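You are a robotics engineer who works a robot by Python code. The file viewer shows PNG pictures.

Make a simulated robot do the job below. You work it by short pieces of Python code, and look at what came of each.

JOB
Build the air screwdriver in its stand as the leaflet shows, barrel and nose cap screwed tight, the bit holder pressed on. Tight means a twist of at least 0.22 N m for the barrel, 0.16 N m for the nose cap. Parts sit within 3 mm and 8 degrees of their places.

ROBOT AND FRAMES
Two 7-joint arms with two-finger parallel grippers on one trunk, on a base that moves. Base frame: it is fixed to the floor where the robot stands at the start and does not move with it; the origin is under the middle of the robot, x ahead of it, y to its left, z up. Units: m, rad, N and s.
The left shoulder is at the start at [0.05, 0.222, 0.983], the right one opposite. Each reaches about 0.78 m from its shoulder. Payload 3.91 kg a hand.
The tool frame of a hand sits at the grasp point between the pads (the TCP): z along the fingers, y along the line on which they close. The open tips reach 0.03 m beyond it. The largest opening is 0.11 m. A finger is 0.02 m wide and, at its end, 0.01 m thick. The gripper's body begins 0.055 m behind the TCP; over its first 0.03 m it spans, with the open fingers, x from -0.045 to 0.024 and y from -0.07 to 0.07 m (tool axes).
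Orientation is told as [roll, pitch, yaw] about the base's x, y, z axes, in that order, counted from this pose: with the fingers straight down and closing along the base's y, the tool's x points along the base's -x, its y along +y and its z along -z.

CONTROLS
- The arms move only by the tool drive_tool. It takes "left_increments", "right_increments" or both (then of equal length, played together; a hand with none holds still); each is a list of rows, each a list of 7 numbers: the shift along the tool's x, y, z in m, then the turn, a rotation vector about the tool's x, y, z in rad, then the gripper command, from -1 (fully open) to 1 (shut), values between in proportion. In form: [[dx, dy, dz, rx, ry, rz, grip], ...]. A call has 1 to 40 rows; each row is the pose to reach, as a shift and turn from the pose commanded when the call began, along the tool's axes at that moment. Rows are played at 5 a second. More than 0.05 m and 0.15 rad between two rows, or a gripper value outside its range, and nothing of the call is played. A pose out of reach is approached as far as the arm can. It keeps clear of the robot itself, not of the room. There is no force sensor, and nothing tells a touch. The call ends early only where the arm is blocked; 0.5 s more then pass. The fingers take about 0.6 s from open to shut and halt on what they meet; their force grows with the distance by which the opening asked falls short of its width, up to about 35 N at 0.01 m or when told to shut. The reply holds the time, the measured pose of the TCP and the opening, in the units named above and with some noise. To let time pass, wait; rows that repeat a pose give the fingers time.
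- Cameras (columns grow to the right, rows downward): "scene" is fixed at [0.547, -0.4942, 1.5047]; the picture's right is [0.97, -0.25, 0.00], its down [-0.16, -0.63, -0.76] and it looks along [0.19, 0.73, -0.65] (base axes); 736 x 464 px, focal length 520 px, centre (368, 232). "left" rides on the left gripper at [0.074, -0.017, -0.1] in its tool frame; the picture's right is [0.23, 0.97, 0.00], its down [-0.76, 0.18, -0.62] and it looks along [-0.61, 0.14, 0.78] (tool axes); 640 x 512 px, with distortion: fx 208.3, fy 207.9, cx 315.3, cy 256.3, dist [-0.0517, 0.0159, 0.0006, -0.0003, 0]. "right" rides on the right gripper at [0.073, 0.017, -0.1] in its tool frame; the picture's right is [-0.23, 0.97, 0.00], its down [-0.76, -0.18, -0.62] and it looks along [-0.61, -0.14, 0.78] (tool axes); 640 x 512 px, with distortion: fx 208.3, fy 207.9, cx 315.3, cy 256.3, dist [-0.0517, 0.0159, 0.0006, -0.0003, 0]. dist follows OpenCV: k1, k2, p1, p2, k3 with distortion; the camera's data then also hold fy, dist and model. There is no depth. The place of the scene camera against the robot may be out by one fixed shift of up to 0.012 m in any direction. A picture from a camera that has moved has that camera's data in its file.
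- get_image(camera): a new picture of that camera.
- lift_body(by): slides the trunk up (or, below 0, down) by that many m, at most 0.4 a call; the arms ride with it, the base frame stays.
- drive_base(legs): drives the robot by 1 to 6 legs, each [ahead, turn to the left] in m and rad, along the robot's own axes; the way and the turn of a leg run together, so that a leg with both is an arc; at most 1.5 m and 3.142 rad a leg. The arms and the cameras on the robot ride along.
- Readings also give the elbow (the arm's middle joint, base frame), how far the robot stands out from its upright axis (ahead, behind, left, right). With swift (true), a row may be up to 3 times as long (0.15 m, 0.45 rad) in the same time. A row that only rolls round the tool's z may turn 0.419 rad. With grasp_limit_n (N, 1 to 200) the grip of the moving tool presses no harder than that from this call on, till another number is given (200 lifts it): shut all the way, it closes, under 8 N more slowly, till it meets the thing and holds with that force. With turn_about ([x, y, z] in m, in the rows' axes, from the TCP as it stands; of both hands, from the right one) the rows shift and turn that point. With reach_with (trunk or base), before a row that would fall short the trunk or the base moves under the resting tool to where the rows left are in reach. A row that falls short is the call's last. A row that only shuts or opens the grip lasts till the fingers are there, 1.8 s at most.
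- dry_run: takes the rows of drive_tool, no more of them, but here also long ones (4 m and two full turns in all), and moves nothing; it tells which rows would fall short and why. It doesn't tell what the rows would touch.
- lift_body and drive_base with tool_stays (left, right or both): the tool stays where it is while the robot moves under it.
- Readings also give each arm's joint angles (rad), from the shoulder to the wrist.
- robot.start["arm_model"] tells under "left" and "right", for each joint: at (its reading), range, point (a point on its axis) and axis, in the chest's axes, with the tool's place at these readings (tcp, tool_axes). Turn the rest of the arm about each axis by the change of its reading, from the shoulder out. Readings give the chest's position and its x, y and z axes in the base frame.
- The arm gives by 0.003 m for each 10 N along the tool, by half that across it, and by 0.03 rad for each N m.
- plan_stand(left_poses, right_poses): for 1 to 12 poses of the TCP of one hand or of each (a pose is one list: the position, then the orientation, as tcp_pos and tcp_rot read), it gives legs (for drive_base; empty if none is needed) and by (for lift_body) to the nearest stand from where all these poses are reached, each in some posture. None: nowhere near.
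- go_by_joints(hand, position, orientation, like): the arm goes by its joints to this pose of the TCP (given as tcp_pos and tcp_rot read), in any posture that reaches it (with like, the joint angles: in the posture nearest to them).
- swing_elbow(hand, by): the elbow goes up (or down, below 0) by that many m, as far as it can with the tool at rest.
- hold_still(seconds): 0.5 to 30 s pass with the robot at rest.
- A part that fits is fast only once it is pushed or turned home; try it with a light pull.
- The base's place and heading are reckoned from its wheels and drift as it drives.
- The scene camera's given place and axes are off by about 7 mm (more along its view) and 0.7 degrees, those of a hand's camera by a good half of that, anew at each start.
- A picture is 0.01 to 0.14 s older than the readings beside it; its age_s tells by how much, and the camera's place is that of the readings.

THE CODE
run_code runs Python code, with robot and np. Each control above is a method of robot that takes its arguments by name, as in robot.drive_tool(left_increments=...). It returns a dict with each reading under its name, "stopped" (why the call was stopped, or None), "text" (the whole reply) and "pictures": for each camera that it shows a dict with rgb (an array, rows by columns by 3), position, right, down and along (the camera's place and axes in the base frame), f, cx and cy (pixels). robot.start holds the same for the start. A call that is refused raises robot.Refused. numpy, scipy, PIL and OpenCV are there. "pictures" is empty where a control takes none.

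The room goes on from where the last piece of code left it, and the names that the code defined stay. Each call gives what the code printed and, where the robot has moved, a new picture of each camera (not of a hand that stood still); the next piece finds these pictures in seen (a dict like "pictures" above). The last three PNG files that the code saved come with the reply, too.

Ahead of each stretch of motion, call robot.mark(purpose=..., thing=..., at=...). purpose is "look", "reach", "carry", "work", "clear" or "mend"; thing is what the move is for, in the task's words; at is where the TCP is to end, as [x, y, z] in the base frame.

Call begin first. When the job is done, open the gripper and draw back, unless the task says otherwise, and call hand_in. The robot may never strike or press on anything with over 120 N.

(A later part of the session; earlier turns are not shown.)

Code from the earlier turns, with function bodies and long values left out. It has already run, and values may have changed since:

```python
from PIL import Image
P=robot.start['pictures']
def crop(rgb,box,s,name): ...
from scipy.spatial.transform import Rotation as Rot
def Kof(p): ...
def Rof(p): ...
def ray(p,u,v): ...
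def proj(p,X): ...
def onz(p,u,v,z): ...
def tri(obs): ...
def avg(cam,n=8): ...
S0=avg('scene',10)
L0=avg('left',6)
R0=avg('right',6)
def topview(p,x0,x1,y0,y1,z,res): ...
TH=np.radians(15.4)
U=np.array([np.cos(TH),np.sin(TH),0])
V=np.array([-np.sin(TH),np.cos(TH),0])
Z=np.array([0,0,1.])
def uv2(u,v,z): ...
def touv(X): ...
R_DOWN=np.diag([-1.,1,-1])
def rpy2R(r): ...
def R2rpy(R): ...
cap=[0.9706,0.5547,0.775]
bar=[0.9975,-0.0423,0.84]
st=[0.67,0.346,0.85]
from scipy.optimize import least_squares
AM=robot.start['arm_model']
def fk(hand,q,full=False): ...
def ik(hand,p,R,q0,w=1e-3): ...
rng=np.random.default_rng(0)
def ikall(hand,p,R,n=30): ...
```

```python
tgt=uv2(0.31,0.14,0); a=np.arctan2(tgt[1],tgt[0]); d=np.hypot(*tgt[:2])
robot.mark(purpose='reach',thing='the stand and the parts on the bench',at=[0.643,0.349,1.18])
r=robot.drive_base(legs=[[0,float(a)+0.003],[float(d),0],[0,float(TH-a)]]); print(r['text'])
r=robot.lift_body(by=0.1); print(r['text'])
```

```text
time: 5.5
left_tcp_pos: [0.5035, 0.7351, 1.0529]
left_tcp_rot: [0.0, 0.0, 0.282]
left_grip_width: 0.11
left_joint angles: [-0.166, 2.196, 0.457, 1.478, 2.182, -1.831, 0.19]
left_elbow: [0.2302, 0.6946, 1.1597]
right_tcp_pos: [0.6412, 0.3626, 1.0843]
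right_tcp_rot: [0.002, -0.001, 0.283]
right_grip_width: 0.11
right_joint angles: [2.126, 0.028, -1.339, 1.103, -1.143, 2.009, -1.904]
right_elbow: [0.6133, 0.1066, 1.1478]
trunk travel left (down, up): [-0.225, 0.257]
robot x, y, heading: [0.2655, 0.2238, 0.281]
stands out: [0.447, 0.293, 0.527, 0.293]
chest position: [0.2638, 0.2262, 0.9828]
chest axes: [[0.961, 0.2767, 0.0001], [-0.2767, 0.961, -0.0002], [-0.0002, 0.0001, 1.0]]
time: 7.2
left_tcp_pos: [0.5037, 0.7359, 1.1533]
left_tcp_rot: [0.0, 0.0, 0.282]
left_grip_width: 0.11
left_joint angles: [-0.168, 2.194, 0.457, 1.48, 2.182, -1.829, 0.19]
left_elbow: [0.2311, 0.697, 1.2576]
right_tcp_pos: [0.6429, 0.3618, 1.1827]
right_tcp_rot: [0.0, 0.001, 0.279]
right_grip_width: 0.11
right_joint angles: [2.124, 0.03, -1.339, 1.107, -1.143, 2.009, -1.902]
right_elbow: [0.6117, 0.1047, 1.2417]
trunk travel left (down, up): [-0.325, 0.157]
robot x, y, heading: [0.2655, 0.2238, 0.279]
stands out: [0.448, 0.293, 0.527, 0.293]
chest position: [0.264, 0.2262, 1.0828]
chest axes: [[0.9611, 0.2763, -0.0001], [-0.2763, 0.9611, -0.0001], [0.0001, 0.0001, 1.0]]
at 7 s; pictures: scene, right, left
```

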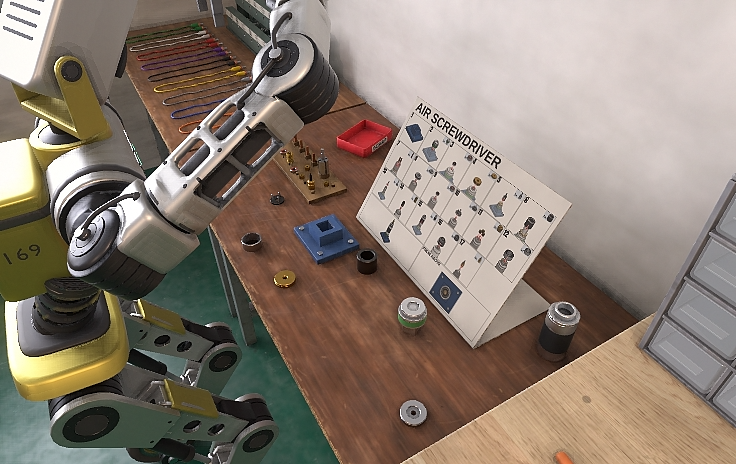

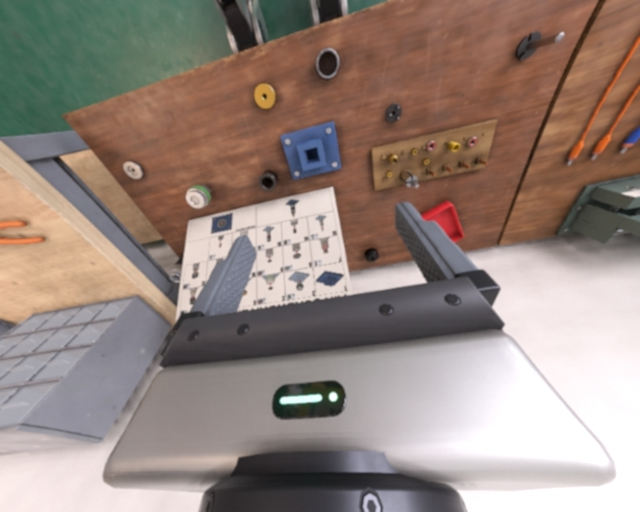

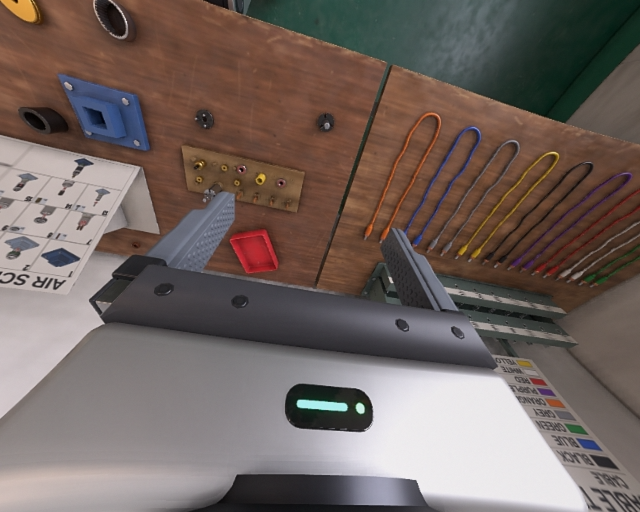

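```python
r=robot.get_image(camera='left'); print(r.keys()); print(r['text'])
SH=[]  # stored shots
def shot(cam,n=8,tag=''):
    rs=[robot.get_image(camera=cam) for i in range(n)]
    ims=[x['pictures'][cam] for x in rs]
    p=dict(ims[0]); p['rgbf']=np.mean([i['rgb'].astype(np.float32) for i in ims],0); p['rgb']=p['rgbf'].round().astype(np.uint8); del p['rgbf']
    for k in ('position','right','down','along'): p[k]=np.mean([i[k] for i in ims],0)
    p['sd']=np.std([i['position'] for i in ims],0); p['cam']=cam; p['tag']=tag; p['id']=len(SH)
    if cam!='scene' and cam+'_tcp_pos' in rs[0]:
        p['tcp']=np.mean([x[cam+'_tcp_pos'] for x in rs],0); p['R']=Rot.from_matrix([rpy2R(x[cam+'_tcp_rot']) for x in rs]).mean().as_matrix(); p['w']=np.mean([x[cam+'_grip_width'] for x in rs])
    SH.append(p); return p
L1=shot('left',10);R1=shot('right',10)
print(L1['sd'],R1['sd'],L1.get('tcp'),L1['position'])
print('cap',tri([(R0,515,299),(R1,372,255)]))
crop(R1['rgb'],(150,40,520,330),3.5,'a.png')
crop(L1['rgb'],(150,90,350,290),6,'b.png')
crop(L1['rgb'],(0,60,200,300),5,'c.png')
```

```text
dict_keys(['stopped', 'text', 'taken', 'pictures'])
taken
[0. 0. 0.] [0. 0. 0.] None [0.4377 0.6966 1.2523]
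cap (array([0.9692, 0.5575, 0.7624]), [0.0033, 0.0033])
at 7 s; pictures: a.png, b.png, c.png
```

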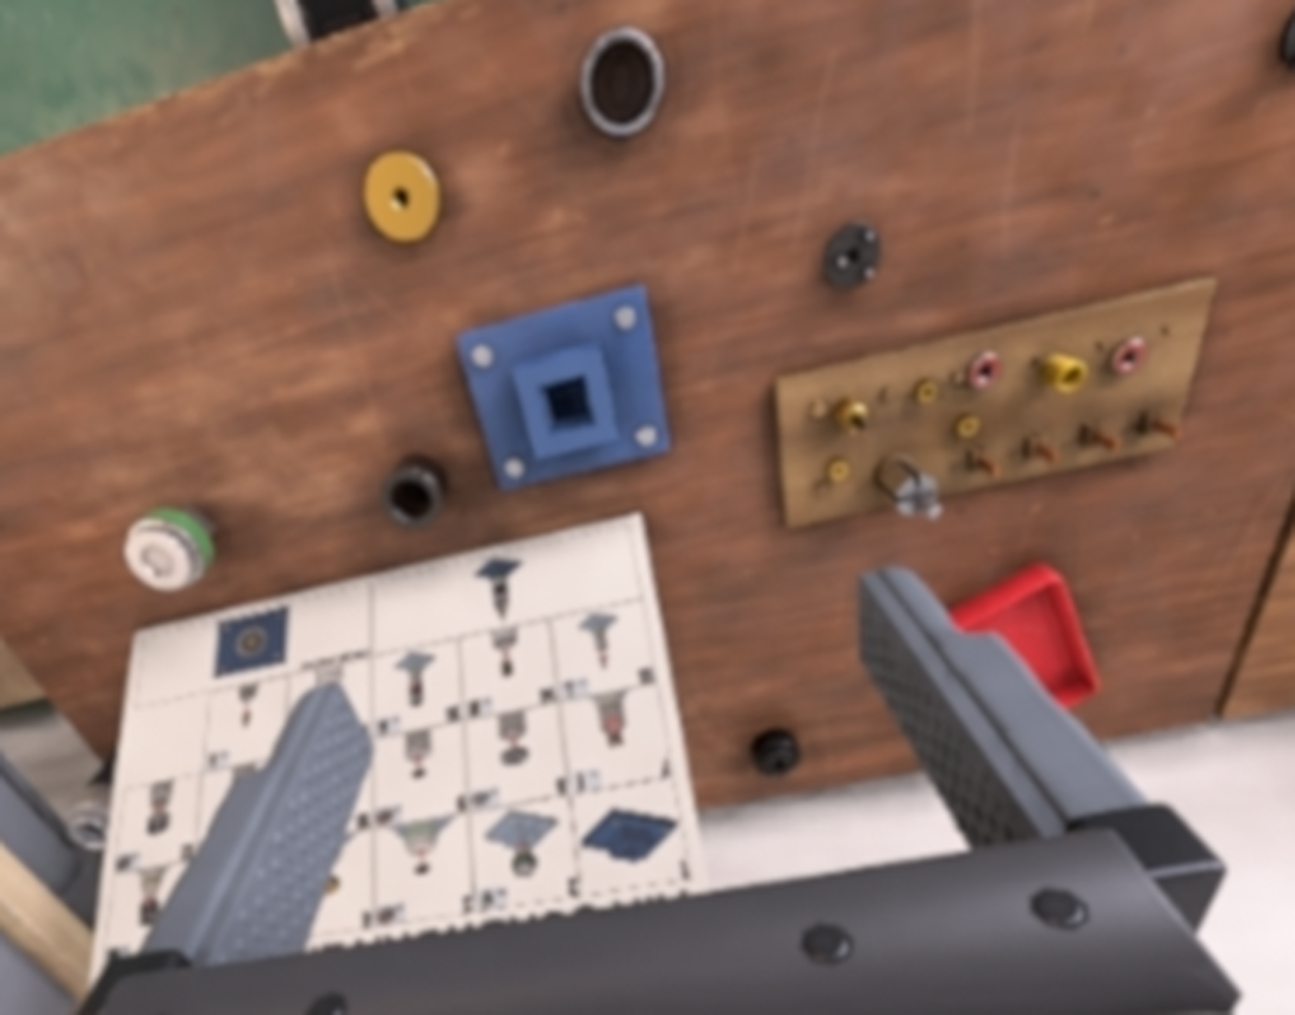

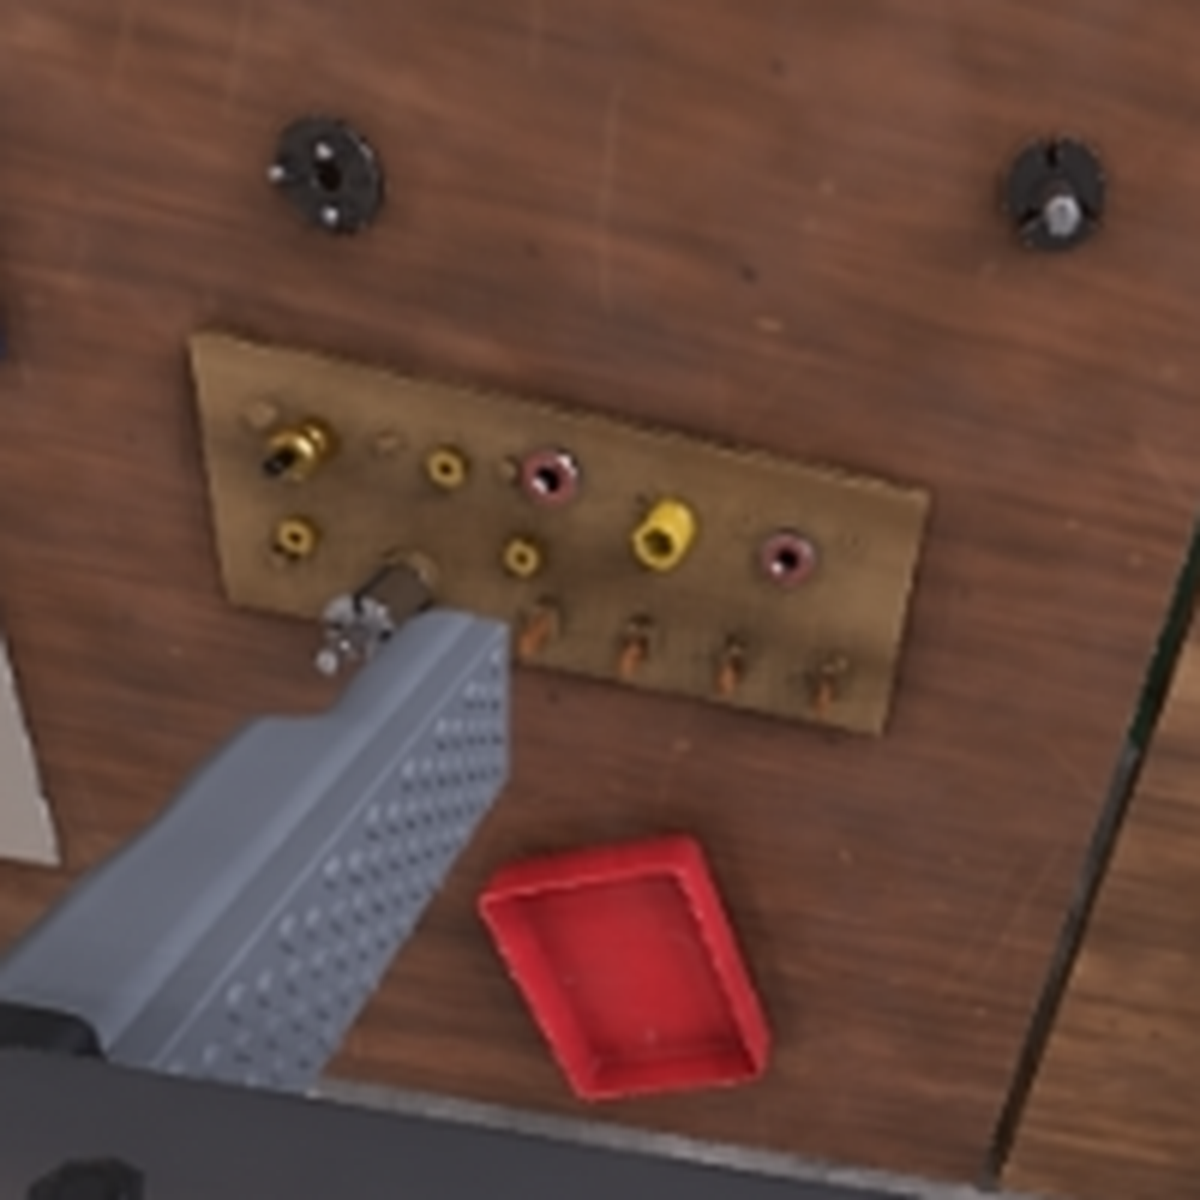

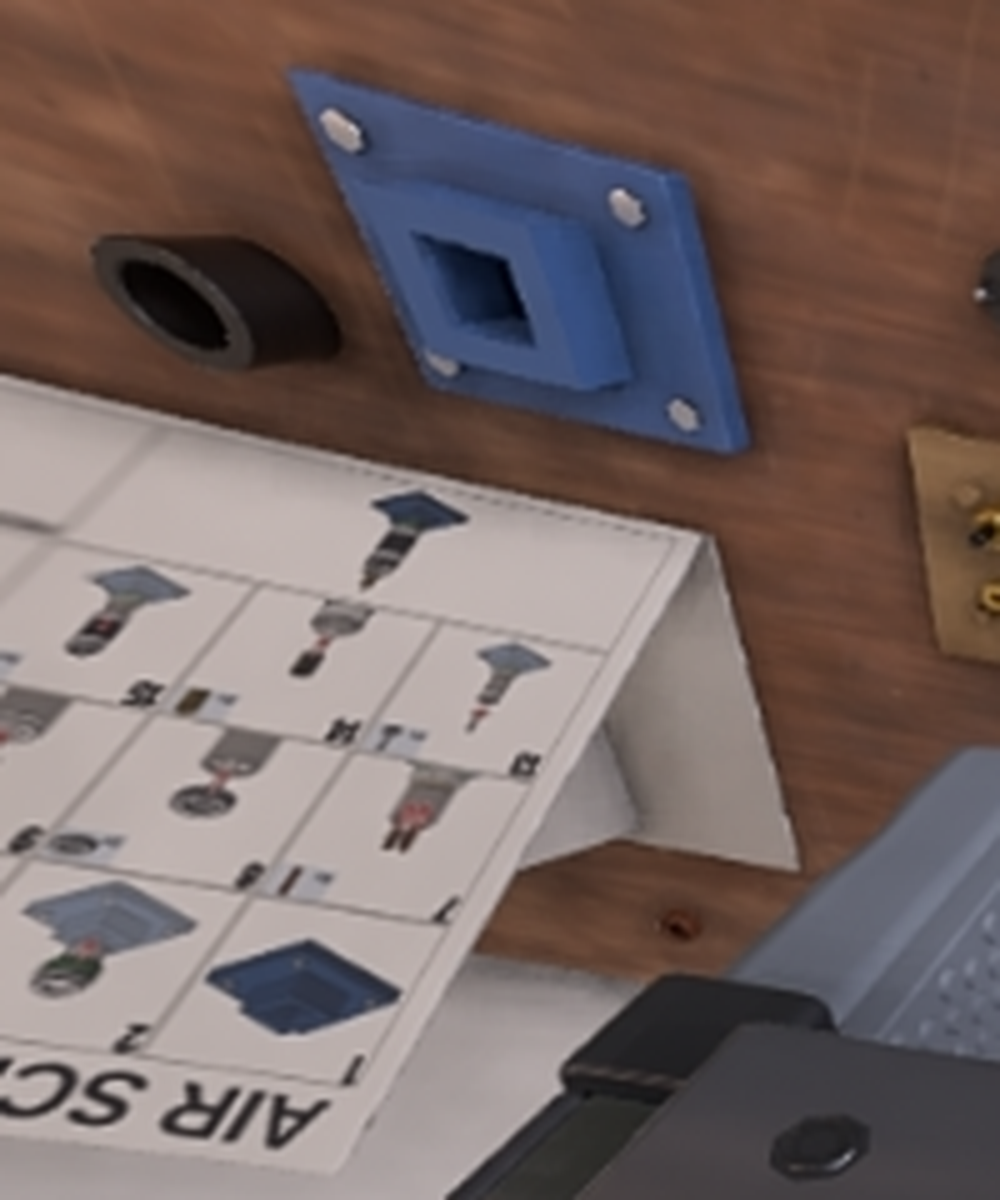

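```python
from scipy.spatial.transform import Slerp
LOG=[]; LAST={}; CMD={}; GRIP={'left':-1.,'right':-1.}
def note(r):
    global LAST
    LAST=r; LOG.append({k:v for k,v in r.items() if k not in('pictures','text')}); return r
note(r) if 'left_tcp_pos' in r else None
def meas(h,r=None):
    r=r or LAST; return np.array(r[h+'_tcp_pos'],float),rpy2R(r[h+'_tcp_rot'])
def yawR(y,pitch=0,roll=0): return Rot.from_euler('z',y).as_matrix()@rpy2R([roll,pitch,0])
def g_of(w): return float(np.clip(1-2*w/0.11,-1,1))
def rep(h,r=None):
    r=r or LAST; p,R=meas(h,r)
    print(h,'t',r['time'],'tcp',p,'uv',touv(p),'rpy',r[h+'_tcp_rot'],'w',r[h+'_grip_width'],'q',np.round(r[h+'_joint angles'],2),'stopped',r['stopped'], ('meas-cmd mm',((p-CMD[h][0])*1000).round(1)) if h in CMD else '')
# trunk-frame of the chest for the IK
def chest(r=None):
    r=r or LAST; return np.array(r['chest position']),np.array(r['chest axes']).T
p=uv2(0.80,0.47,0.93); yaw=TH+np.radians(30)
robot.mark(purpose='reach',thing='bearing on the parts tray',at=p.tolist())
r=note(robot.go_by_joints(hand='left',position=p.tolist(),orientation=[0,0,float(yaw)],like=[1.55,1.0,-1.8,1.6,1.55,-1.35,0.6]))
CMD['left']=(p,yawR(yaw)); rep('left'); print(r['text'])
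L2=shot('left')
crop(L2['rgb'],(150,20,500,290),4,'a.png')
```

```text
left t 12.2 tcp [0.6456 0.6651 0.9304] uv [0.799  0.4698 0.9304] rpy [0.001, 0.0, 0.79] w 0.11 q [ 1.67  0.96 -1.61  1.53  1.63 -1.62  1.08] stopped None ('meas-cmd mm', array([-0.9, -0.5,  0.4]))
time: 12.2
left_tcp_pos: [0.6456, 0.6651, 0.9304]
left_tcp_rot: [0.001, 0.0, 0.79]
left_grip_width: 0.11
left_joint angles: [1.672, 0.96, -1.606, 1.531, 1.627, -1.623, 1.08]
left_elbow: [0.365, 0.7316, 1.102]
right_tcp_pos: [0.6431, 0.3621, 1.1834]
right_tcp_rot: [0.0, 0.001, 0.279]
right_grip_width: 0.11
right_joint angles: [2.121, 0.033, -1.34, 1.115, -1.143, 2.004, -1.899]
right_elbow: [0.6164, 0.1048, 1.2427]
trunk travel left (down, up): [-0.325, 0.157]
robot x, y, heading: [0.2655, 0.2238, 0.279]
stands out: [0.537, 0.293, 0.516, 0.293]
chest position: [0.2647, 0.2257, 1.0872]
chest axes: [[0.9611, 0.2763, -0.0002], [-0.2763, 0.9611, -0.0001], [0.0001, 0.0001, 1.0]]
at 12 s; pictures: scene, left, a.png
```

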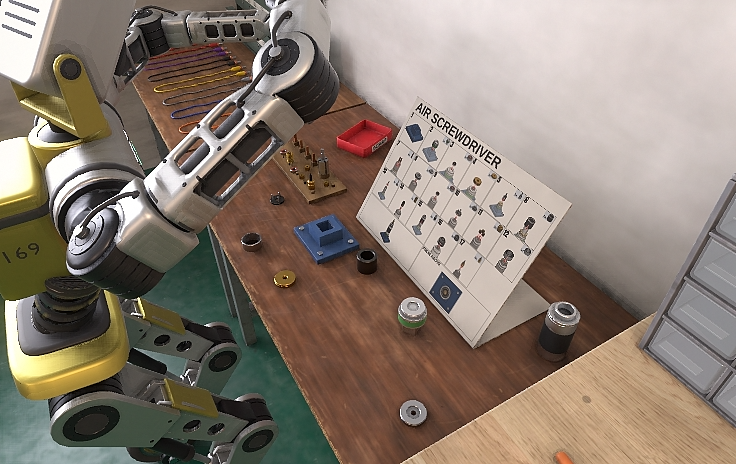

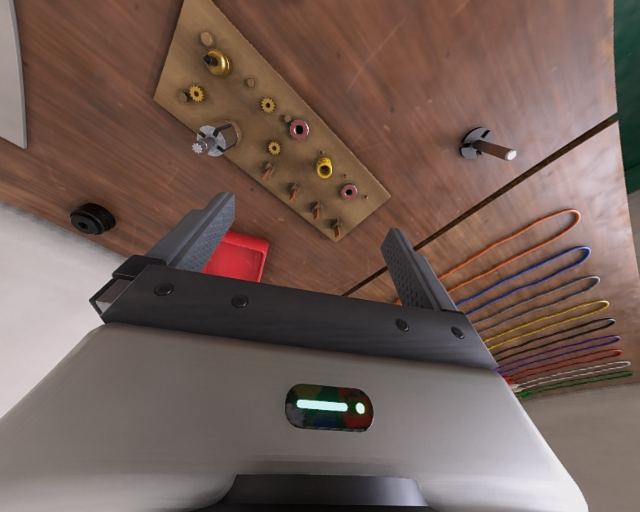

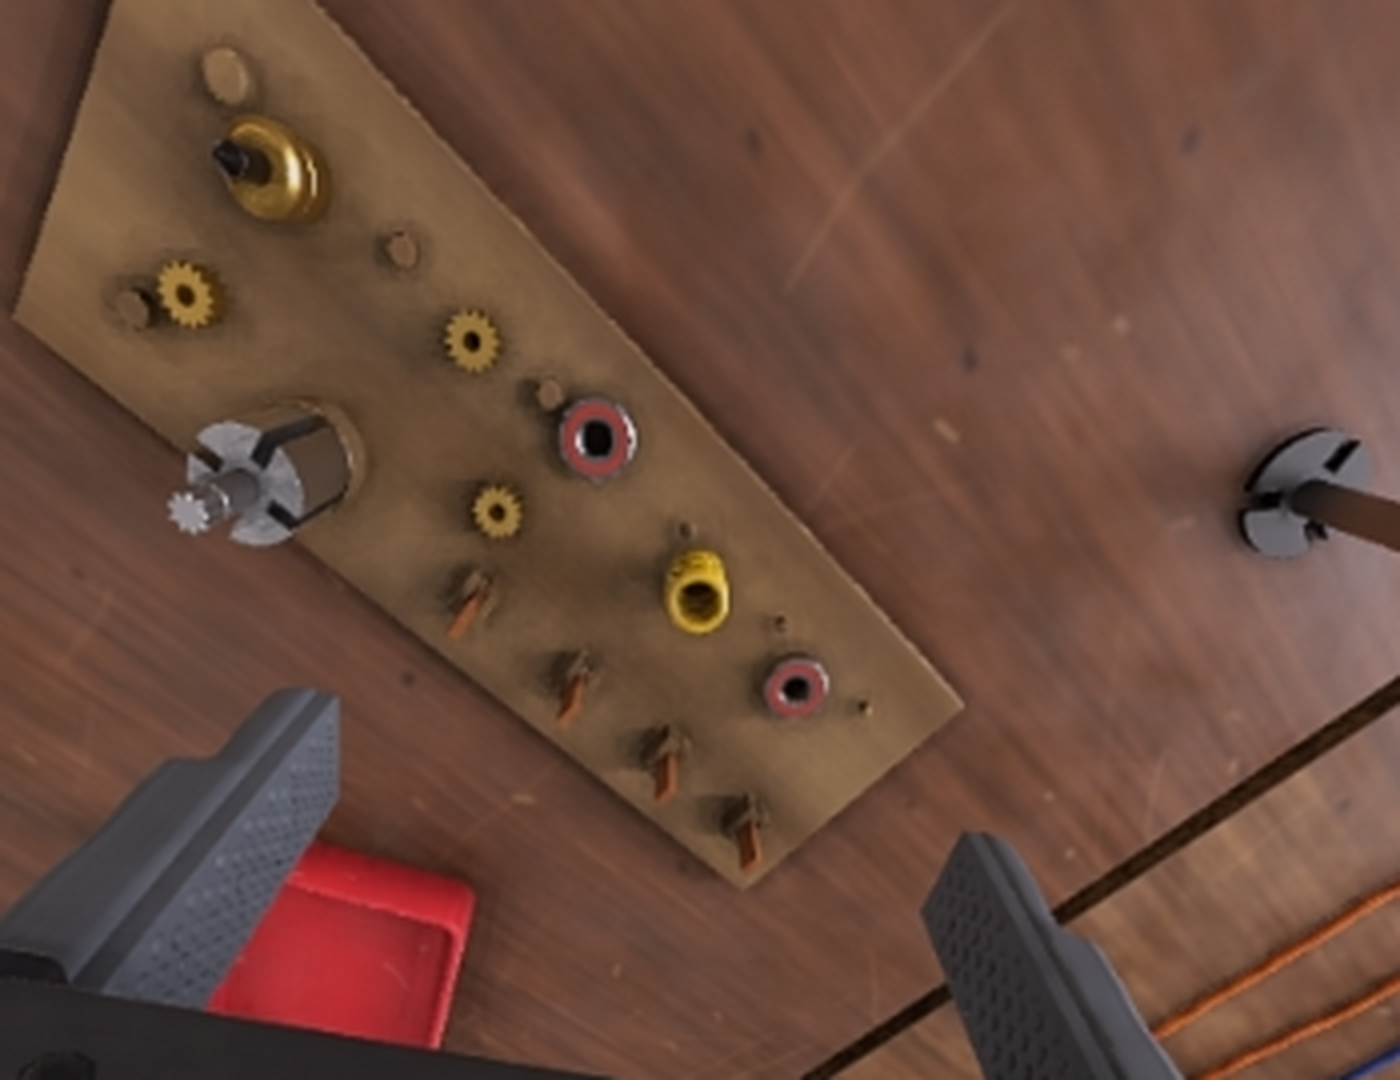

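```python
from scipy.interpolate import PchipInterpolator
def path(h,wps,grip=None,vmax=0.042,wmax=0.13,nmin=2,gfrac=(0,1),ease=True):
    """wps: list of (p,R); returns list of (p,R,grip) along a smooth path from the commanded pose"""
    p0,R0_=CMD[h]; Ps=np.array([p0]+[w[0] for w in wps]); Rs=[R0_]+[w[1] for w in wps]
    seg=[max(np.linalg.norm(Ps[i+1]-Ps[i])/vmax,Rot.from_matrix(Rs[i].T@Rs[i+1]).magnitude()/wmax,1e-6) for i in range(len(wps))]
    s=np.r_[0,np.cumsum(seg)]
    fp=PchipInterpolator(s,Ps) if len(wps)>1 else (lambda t: Ps[0]+np.outer(t/s[-1],Ps[1]-Ps[0]))
    sl=Slerp(s,Rot.from_matrix(Rs))
    n=max(nmin,int(np.ceil(s[-1]))+(2 if ease and s[-1]>2 else 0))
    while True:
        wt=np.ones(n)
        if ease and n>=5: wt[0]=wt[-1]=0.4; wt[1]=wt[-2]=0.8
        elif ease and n>=3: wt[0]=wt[-1]=0.6
        t=np.minimum(np.cumsum(wt)/wt.sum()*s[-1],s[-1]); PP=fp(t); RR=sl(t).as_matrix()
        A=np.vstack([p0,PP]); B=[R0_]+list(RR)
        if np.linalg.norm(np.diff(A,axis=0),axis=1).max()<=min(0.049,vmax*1.15) and max(Rot.from_matrix(B[i].T@B[i+1]).magnitude() for i in range(n))<=wmax*1.12: break
        n+=1
    g0=GRIP[h]; g1=g0 if grip is None else grip
    gs=g0+(g1-g0)*np.clip((t/s[-1]-gfrac[0])/(gfrac[1]-gfrac[0]),0,1)
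    return [(PP[i],RR[i],float(gs[i])) for i in range(n)]
def torows(h,pl):
    p0,R0_=CMD[h]
    return [[*map(float,R0_.T@(p-p0)),*map(float,Rot.from_matrix(R0_.T@R).as_rotvec()),g] for p,R,g in pl]
def play(plans,quiet=False,**kw):
    n=max(len(v) for v in plans.values())
    plans={h:v+[v[-1]]*(n-len(v)) for h,v in plans.items()}
    for i in range(0,n,40):
        r=note(robot.drive_tool(**{h+'_increments':torows(h,v[i:i+40]) for h,v in plans.items()},**kw))
        for h,v in plans.items():
            last=v[i:i+40][-1]; CMD[h]=(last[0],last[1]); GRIP[h]=last[2]
        if r['stopped']: print('STOPPED',r['text']); break
    if not quiet:
        for h in plans: rep(h)
    return r
def dry(plans):
    r=robot.dry_run(**{h+'_increments':torows(h,v[:40]) for h,v in plans.items()}); return r['text']
def move(h,wps,grip=None,kw={},**k): return play({h:path(h,wps,grip,**k)},**kw)
def setgrip(h,g,**kw): return play({h:[(CMD[h][0],CMD[h][1],g)]},**kw)
ms=[meas('right',x) for x in LOG[-1:]]
CMD['right']=(np.array([0.643,0.362,1.183]),yawR(0.279))
p=uv2(0.715,-0.12,0.91); R=yawR(TH-np.radians(20))
pl=path('right',[(uv2(0.71,-0.02,1.08),yawR(TH-0.15)),(p,R)],grip=g_of(0.09))
print(dry({'right':pl}))
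robot.mark(purpose='reach',thing='rear housing',at=p.tolist())
play({'right':pl})
R2=shot('right'); S1=shot('scene')
crop(R2['rgb'],(170,60,470,300),4.5,'a.png')
crop(S1['rgb'],(385,285,445,345),14,'b.png')
```

```text
every row is in reach
right t 15.5 tcp [0.7214 0.0745 0.9102] uv [ 0.7153 -0.1197  0.9102] rpy [0.0, 0.001, -0.081] w 0.0901 q [ 1.96  1.08 -1.98  1.99 -1.43  1.45 -1.92] stopped None ('meas-cmd mm', array([0.2, 0.3, 0.2]))
at 15 s; pictures: scene, right, a.png, b.png
```

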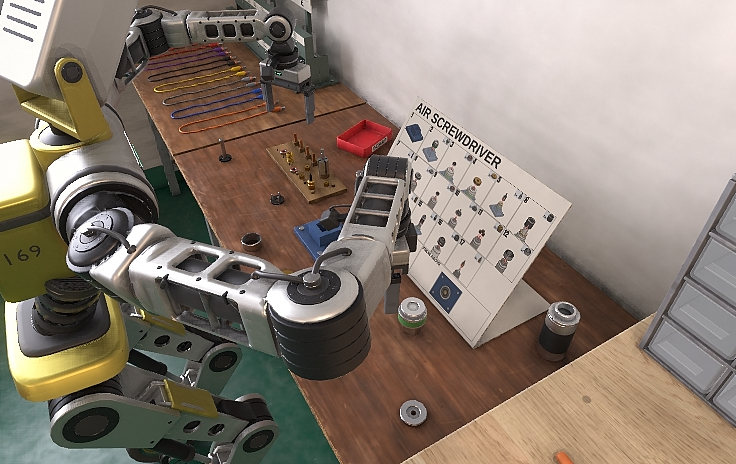

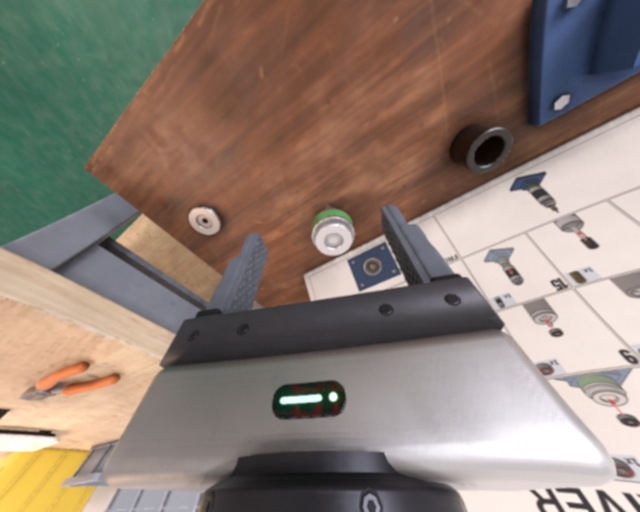

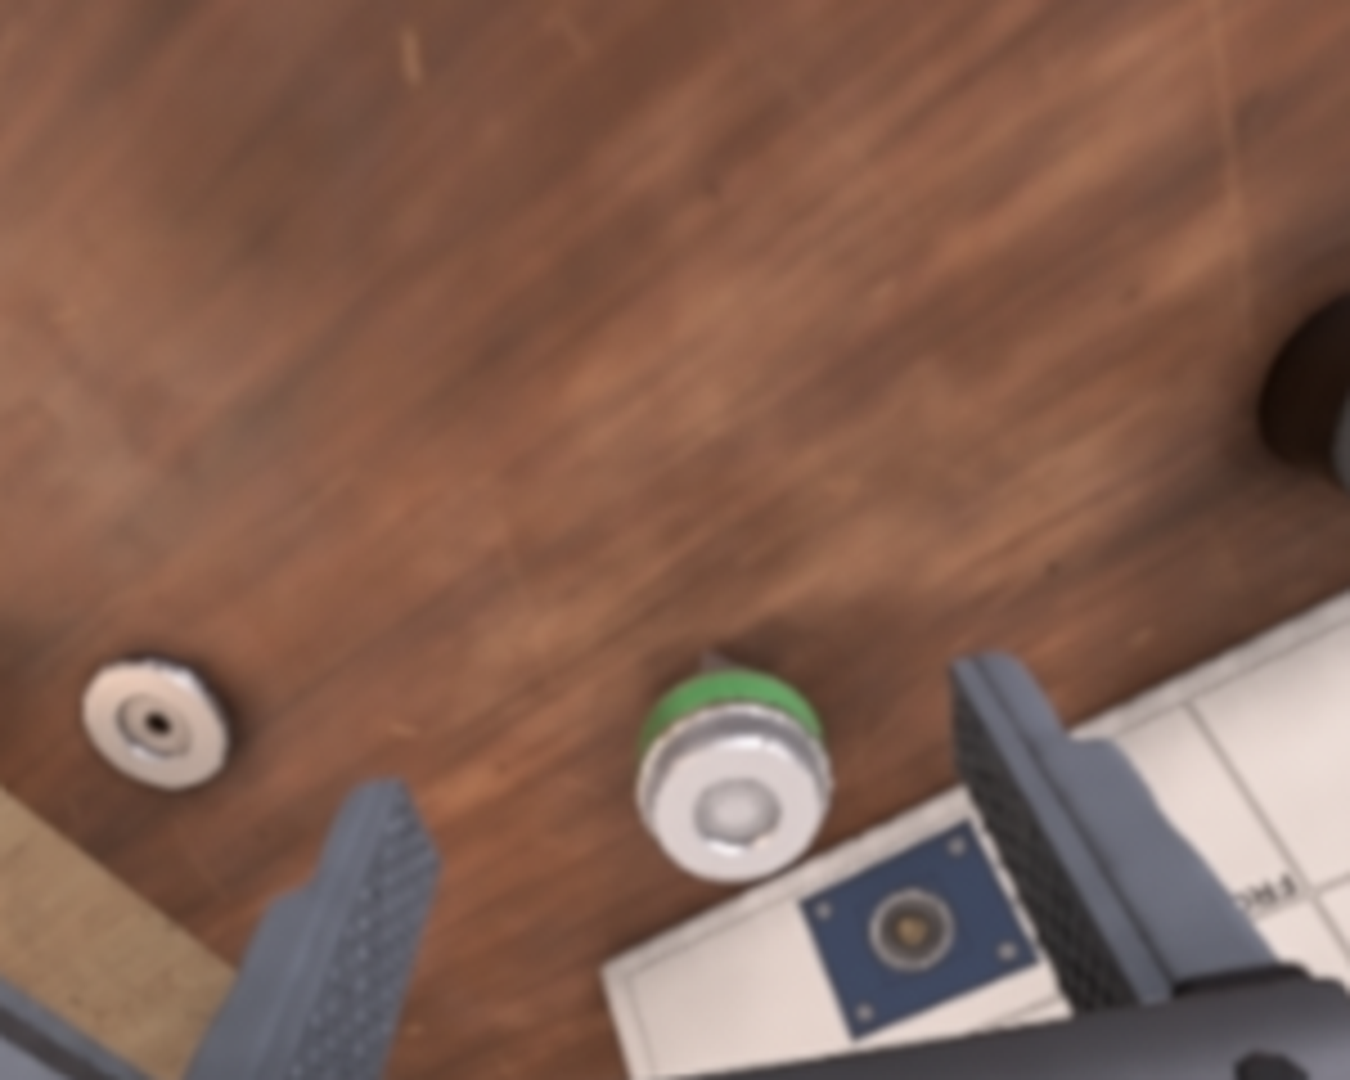

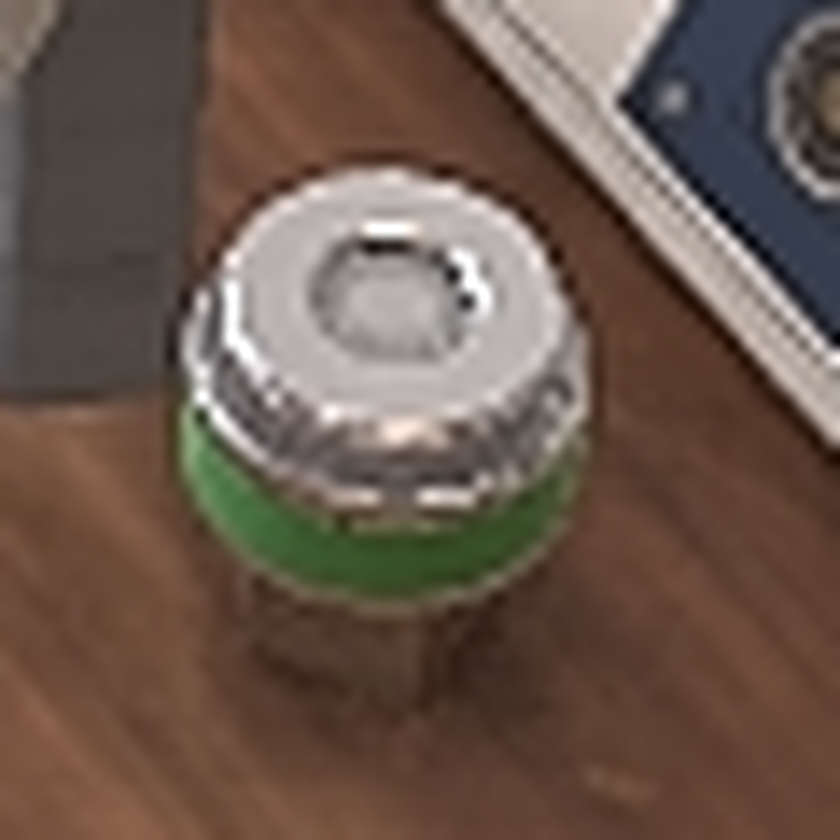

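```python
src=r'''
import numpy as np, cv2
from scipy.spatial.transform import Rotation as Rot
from scipy.optimize import least_squares
from scipy import ndimage as ndi
CAL={'left':np.zeros(6),'right':np.zeros(6),'scene':np.zeros(6),'zt':0.752}
def C(p,cal=None,dp=None):
    """corrected camera: mount correction (camera axes) and per-shot correction"""
    cal=cal or CAL; c=cal[p['cam']]; dp=p.get('dp',np.zeros(6)) if dp is None else dp
    R0=Rof(p); pos=np.array(p['position'])+R0@c[:3]+dp[:3]; R=Rot.from_rotvec(dp[3:]).as_matrix()@R0@Rot.from_rotvec(c[3:]).as_matrix()
    q={k:p[k] for k in ('f','cx','cy','fy','dist','rgb') if k in p}; q.update(position=pos,right=R[:,0],down=R[:,1],along=R[:,2]); return q
RES=0.0007; GU=np.arange(0.545,1.135,RES); GV=np.arange(-0.34,0.65,RES)
def woodmask(p):
    hsv=cv2.cvtColor(cv2.GaussianBlur(p['rgb'],(0,0),0.8),cv2.COLOR_RGB2HSV).astype(int)
    h=(hsv[...,0]+90)%180-90
    m=((h>=-2)&(h<=13)&(hsv[...,1]>45)&(hsv[...,1]<185)&(hsv[...,2]>45)).astype(np.uint8)
    m=cv2.morphologyEx(m,cv2.MORPH_CLOSE,np.ones((3,3),np.uint8))
    m=cv2.erode(m,np.ones((7,7),np.uint8)); return m
def ortho(p):
    c=C(p); A,B=np.meshgrid(GU,GV,indexing='ij'); X=A[...,None]*U+B[...,None]*V+CAL['zt']*Z
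    cc=(X-c['position'])@Rof(c); ok=(cc[...,2]>0.02)&(np.hypot(cc[...,0],cc[...,1])<2.2*cc[...,2])
    uv=proj(c,X.reshape(-1,3)).reshape(*A.shape,2).astype(np.float32); uv[~ok]=-10
    g=np.log(p['rgb'].astype(np.float32)@np.float32([.4,.4,.2])+5)
    im=cv2.remap(g,uv[...,0],uv[...,1],cv2.INTER_CUBIC,borderMode=cv2.BORDER_REPLICATE)
    m=cv2.remap(woodmask(p),uv[...,0],uv[...,1],cv2.INTER_NEAREST)>0
    m&=~((A>0.82)&(A<1.04)&(B>-0.24)&(B<0.21)); m&=~((A>0.755)&(A<0.875)&(B>0.28)&(B<0.58))
    # metres per pixel (worst direction)
    j1=np.gradient(uv,axis=0)/RES; j2=np.gradient(uv,axis=1)/RES
    a=(j1**2).sum(-1); b=(j1*j2).sum(-1); d=(j2**2).sum(-1); lmin=(a+d)/2-np.sqrt(((a-d)/2)**2+b*b)
    return im,m,1/np.sqrt(np.maximum(lmin,1e-3))
def band(im,m,s):
    mf=m.astype(np.float32); f=lambda s: cv2.GaussianBlur(im*mf,(0,0),s)/np.maximum(cv2.GaussianBlur(mf,(0,0),s),1e-3)
    return (f(s)-f(4*s))*mf
def prep(p,s=2.2):
    im,m,rs=ortho(p); return band(im,m,s),m,rs
def match(pa,pb,oa,ob,search=14,half=30,step=40,maxres=0.0035):
    ia,ma,ra=oa; ib,mb,rb=ob; out=[]; both=ma&mb; ca,cb=C(pa),C(pb)
    for i in range(half+search,len(GU)-half-search,step):
        for j in range(half+search,len(GV)-half-search,step):
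            sl=np.s_[i-half:i+half+1,j-half:j+half+1]
            if both[sl].mean()<0.93 or max(ra[i,j],rb[i,j])>maxres: continue
            T=ia[sl]; W=ib[i-half-search:i+half+search+1,j-half-search:j+half+search+1]
            cc=cv2.matchTemplate(W,T,cv2.TM_CCOEFF_NORMED); a,b=np.unravel_index(cc.argmax(),cc.shape)
            if cc[a,b]<0.6 or min(a,b)<1 or max(a,b)>2*search-1: continue
            n=cc[a-1:a+2,b-1:b+2]; g=np.array([n[2,1]-n[0,1],n[1,2]-n[1,0]])/2
            H=-np.array([[n[2,1]+n[0,1]-2*n[1,1],(n[2,2]+n[0,0]-n[0,2]-n[2,0])/4],[0,n[1,2]+n[1,0]-2*n[1,1]]]);H[1,0]=H[0,1]
            ev,E=np.linalg.eigh(H)
            if ev[0]<=1e-4: continue
            d=np.linalg.solve(H,g)
            if abs(d).max()>1.5: continue
            d=(d+[a-search,b-search])*RES
            sig=np.sqrt((1.02-cc[a,b])/ev/25)*RES+0.04*max(ra[i,j],rb[i,j])
            Wm=(E/sig).T
            Xa=uv2(GU[i],GV[j],CAL['zt']); Xb=Xa+U*d[0]+V*d[1]
            ra_=(Xa-ca['position'])@Rof(ca); rb_=(Xb-cb['position'])@Rof(cb)
            out.append(np.r_[ra_/ra_[2],rb_/rb_[2],Wm.ravel(),d,cc[a,b]])
    return np.array(out).reshape(-1,13)
def mres(m,ca,cb,zt):
    def hit(c,d):
        d=d@np.array([c['right'],c['down'],c['along']]); return c['position']+d*((zt-c['position'][2])/d[:,2])[:,None]
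    e=hit(cb,m[:,3:6])-hit(ca,m[:,:3]); e=np.stack([e@U,e@V],1)
    return np.einsum('nij,nj->ni',m[:,6:10].reshape(-1,2,2),e),e
'''
exec(src)
for p,c in ((S0,'scene'),(L0,'left'),(R0,'right')):
    p['cam']=c; p['id']=len(SH); p['tag']='start'; SH.append(p)
import time; t=time.time()
OR={p['id']:prep(p) for p in SH if p is not S1}
print(time.time()-t)
MT={}
ids=list(OR)
for a in ids:
    for b in ids:
        if a<b:
            m=match(SH[a],SH[b],OR[a],OR[b],search=22)
            if len(m)>=4: MT[a,b]=m; print(a,b,SH[a]['cam'],SH[b]['cam'],len(m),np.median(m[:,10:12],0)*1000,np.std(m[:,10:12],0)*1000,m[:,12].mean().round(2))
print(time.time()-t)
Image.fromarray(np.vstack([np.clip(128+OR[i][0]*1500,0,255).astype(np.uint8) for i in (L2['id'],R2['id'])])).save('a.png')
```

```text
5.581127166748047
0 1 left right 77 [10.1441  5.6204] [0.4804 0.7191] 0.93
0 2 left left 39 [1.4944 1.8341] [2.2129 1.548 ] 0.93
0 5 left scene 7 [ 4.3798 -1.6951] [0.5747 0.9359] 0.88
0 6 left left 48 [ 3.4502 -3.9563] [1.1267 1.0949] 0.96
0 7 left right 31 [11.1941 -0.8116] [0.4887 0.5033] 0.91
1 2 right left 46 [-8.21   -4.8736] [2.5752 1.746 ] 0.88
1 3 right right 59 [ 0.4084 -5.1702] [0.245  0.7961] 0.94
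1 5 right scene 68 [-7.2599 -7.2301] [0.963  3.3067] 0.89
1 6 right left 45 [ -7.6138 -10.0155] [1.6593 1.0861] 0.92
1 7 right right 64 [-0.0834 -6.7781] [1.5016 3.3086] 0.91
2 6 left left 9 [ 5.6629 -4.6089] [2.0307 0.5593] 0.91
3 5 right scene 58 [-8.0351 -2.1758] [0.8247 2.3643] 0.94
3 6 right left 9 [-12.936  -5.984] [0.4354 0.2551] 0.93
3 7 right right 27 [-2.5727 -3.4025] [0.4982 4.0377] 0.89
5 6 scene left 16 [-4.8038 -4.4266] [0.3082 0.3928] 0.97
5 7 scene right 43 [ 5.3597 -1.5455] [0.1872 0.6707] 0.89
6 7 left right 46 [8.5451 3.4822] [0.9209 0.7952] 0.93
9.423075199127197
at 15 s; pictures: a.png
```

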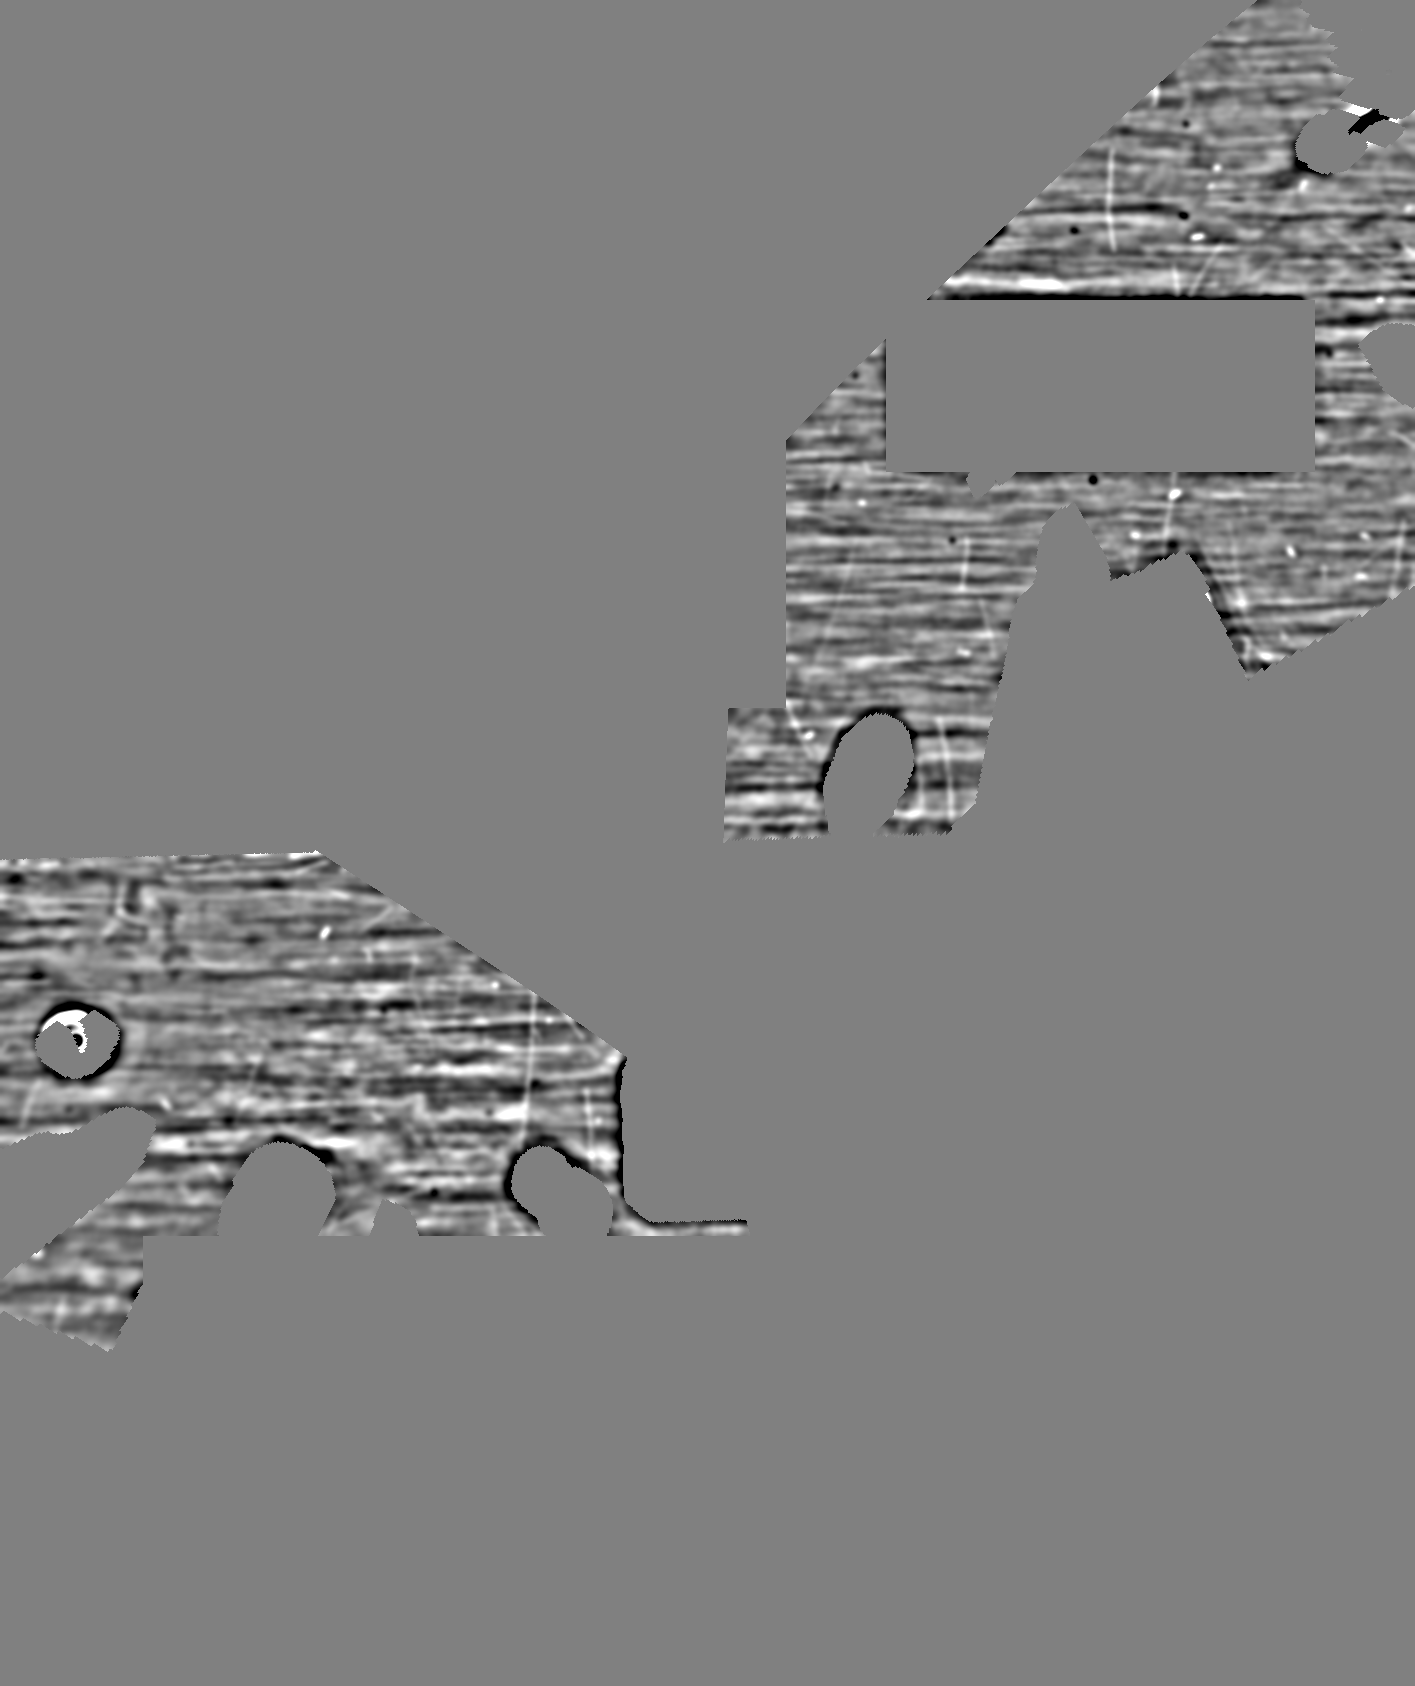

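```python
src=r'''
DRIFT={}   # epoch -> (dx,dy,dyaw); epoch 1 is the reference
EPOCH=1
def dp_of(p,drift,own):
    e=p.get('ep',1); dp=own.copy()
    if p['cam']!='scene' and e!=1:
        d=drift[e]; pos=np.array(p['position']); Rz=Rot.from_rotvec([0,0,d[2]]); c0=np.array([0.67,0.35,0])
        dp[:3]+=Rz.apply(pos-c0)+c0-pos+[d[0],d[1],0]; dp[5]+=d[2]
    return dp
def BA(sp=0.0003,sr=0.001,extra=None,verbose=True):
    ids=sorted({i for k in MT for i in k}); hid=[i for i in ids if SH[i]['cam']!='scene']; eps=sorted({SH[i].get('ep',1) for i in hid}-{1})
    x0=np.r_[CAL['left'],CAL['right'],CAL['scene'],CAL['zt']-0.752,np.ravel([DRIFT.get(e,np.zeros(3)) for e in eps]),np.ravel([SH[i].get('own',np.zeros(6)) for i in hid])]
    n0=19+3*len(eps)
    pri=np.r_[[.003]*3,[.005]*3,[.003]*3,[.005]*3,[.01]*3,[.012]*3,.02,[.02,.02,.03]*len(eps),([sp]*3+[sr]*3)*len(hid)]
    def unpack(x):
        cal={'left':x[:6],'right':x[6:12],'scene':x[12:18],'zt':0.752+x[18]}; dr={e:x[19+3*k:22+3*k] for k,e in enumerate(eps)}
        own={i:x[n0+6*k:n0+6*k+6] for k,i in enumerate(hid)}
        return cal,dr,own
    def cams(x,which=None):
        cal,dr,own=unpack(x); return cal,{i:C(SH[i],cal,dp_of(SH[i],dr,own.get(i,np.zeros(6)))) for i in (which or ids)}
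    keys=list(MT); off=np.r_[0,np.cumsum([2*len(MT[k]) for k in keys])]
    def f(x):
        cal,cs=cams(x); return np.concatenate([mres(MT[k],cs[k[0]],cs[k[1]],cal['zt'])[0].ravel() for k in keys])
    x=x0.copy()
    for it in range(6):
        r=f(x); J=np.zeros((len(r),len(x))); cal,cs=cams(x)
        for a in range(len(x)):
            y=x.copy(); y[a]+=1e-6
            if a<n0: J[:,a]=(f(y)-r)/1e-6
            else:
                i=hid[(a-n0)//6]; c2=dict(cs); c2.update(cams(y,[i])[1])
                for n,k in enumerate(keys):
                    if i in k: J[off[n]:off[n+1],a]=(mres(MT[k],c2[k[0]],c2[k[1]],cal['zt'])[0].ravel()-r[off[n]:off[n+1]])/1e-6
        nr=np.repeat(np.linalg.norm(r.reshape(-1,2),axis=1),2); w=1/(1+(nr/1.5)**2) if it>0 or np.median(nr)<3 else 1/np.maximum(1,nr/3)
        w=w*0.35
        H=J.T@(J*w[:,None])+np.diag(1/pri**2); g=J.T@(w*r)+x/pri**2
        if extra is not None:
            e0=extra(unpack(x)[0]); Je=np.zeros((len(e0),len(x)))
            for a in range(19):
                y=x.copy(); y[a]+=1e-6; Je[:,a]=(extra(unpack(y)[0])-e0)/1e-6
            H+=Je.T@Je; g+=Je.T@e0
        dx=np.linalg.solve(H,g); x=x-dx
        if abs(dx).max()<1e-5: break
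    cal,dr,own=unpack(x); CAL.update(cal); DRIFT.update(dr); sd=np.sqrt(np.diag(np.linalg.inv(H)))
    for i in hid: SH[i]['own']=own[i]; SH[i]['dp']=dp_of(SH[i],dr,own[i])
    if verbose:
        print('median res',np.median(nr).round(2),'n',len(nr)//2)
        for k,c in enumerate(('left','right','scene')): print(c,(cal[c]*1000).round(2),'sd',(sd[6*k:6*k+6]*1000).round(2))
        print('zt',round(cal['zt'],5),sd[18].round(5),'drift',{e:(d*1000).round(2) for e,d in dr.items()})
        for i in hid[-10:]: print(i,SH[i]['cam'],(own[i]*1000).round(2))
def rematch(search=6):
    global OR
    OR={i:prep(SH[i]) for i in OR}; MT.clear()
    for a in OR:
        for b in OR:
            if a<b:
                m=match(SH[a],SH[b],OR[a],OR[b],search=search,half=24,step=30)
                if len(m)>=4: MT[a,b]=m
'''
exec(src)
L0['ep']=R0['ep']=0
BA(); BA(verbose=False); rematch(8); BA()
```

```text
median res 0.61 n 692
left [ 4.69 -2.21  2.02 -5.7  -6.67 -6.18] sd [0.8  1.45 1.7  0.98 1.17 1.37]
right [-2.1  -4.74 -7.2  -2.46 -2.99 -1.46] sd [0.96 1.52 1.72 1.   1.19 1.4 ]
scene [ 5.74 -4.64  0.9   0.58 -9.23 -3.34] sd [2.03 2.4  2.   1.67 1.51 1.46]
zt 0.75568 0.00211 drift {0: array([-0.52,  6.73,  5.31])}
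0 left [ 0.11  0.01  0.08 -0.01 -0.25  0.56]
1 right [-0.06 -0.13  0.03 -0.75  0.12  1.16]
2 left [-0.05 -0.08 -0.34 -0.98  0.35 -0.84]
3 right [-0.01  0.19  0.08  1.16  0.13 -0.81]
6 left [-0.03  0.09  0.23  0.22 -1.01  0.3 ]
7 right [ 0.03 -0.09 -0.08 -0.6  -0.62 -0.39]
median res 0.69 n 1531
left [ 4.92 -2.04  2.12 -5.9  -6.84 -6.3 ] sd [0.72 1.41 1.68 0.76 1.06 1.23]
right [-1.96 -4.71 -7.22 -2.57 -2.74 -1.16] sd [0.85 1.47 1.7  0.8  1.09 1.25]
scene [ 5.19 -4.28  1.65  1.19 -8.83 -3.76] sd [1.7  1.98 1.84 1.02 1.18 1.09]
zt 0.75588 0.0021 drift {0: array([-0.82,  6.81,  5.42])}
0 left [ 0.17  0.06  0.1  -0.19  0.12  0.6 ]
1 right [-0.06 -0.21  0.08 -0.79  0.15  1.19]
2 left [-0.08 -0.07 -0.37 -1.15  0.22 -0.73]
3 right [-0.03  0.22  0.11  1.36  0.43 -0.76]
6 left [-0.08  0.03  0.24  0.5  -1.45  0.16]
7 right [ 0.08 -0.03 -0.17 -0.73 -0.97 -0.46]
at 15 s; pictures: none, as the robot has not moved
```

```python
def mount_from(p,rd):
    t,R=meas(p['cam'],rd); return R.T@(np.array(p['position'])-t),R.T@Rof(p)
for p,rd in ((L0,robot.start),(L2,LOG[0]),(R0,robot.start),(R2,LOG[1]),(seen['right'],LOG[1]),(P['left'],robot.start)):
    p=dict(p); p.setdefault('cam','right' if p['position'][1]<0.2 else 'left')
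    t,R=mount_from(p,rd); print(p['cam'],t*1000,Rot.from_matrix(R).as_rotvec()*1000)
print(seen['right']['position'],R2['position'],seen['right']['along'],R2['along'])
print(robot.get_image(camera='left')['pictures']['left']['position'],L2['position'])
crop(L2['rgb'],(170,180,250,260),12,'a.png');crop(L2['rgb'],(365,215,445,295),12,'b.png')
```

```text
left [  73.9001  -17.7    -100.0261] [-566.0682 -450.5598 1287.49  ]
left [  73.342   -18.3717 -100.0184] [-568.1002 -451.659  1286.2063]
right [  73.0149   17.2258 -100.9368] [-475.4963 -596.5041 1723.627 ]
right [  74.0428   16.0699 -100.126 ] [-477.2104 -602.8769 1722.9389]
right [  74.0428   16.0699 -100.126 ] [-477.2104 -602.8769 1722.9389]
left [  73.9001  -17.7    -100.0261] [-566.0682 -450.5598 1287.49  ]
[0.649  0.0965 1.0104] [0.649  0.0965 1.0104] [ 0.5922 -0.1906 -0.7829] [ 0.5922 -0.1906 -0.7829]
[0.607  0.6001 1.0305] [0.6071 0.6    1.0304]
at 15 s; pictures: a.png, b.png
```

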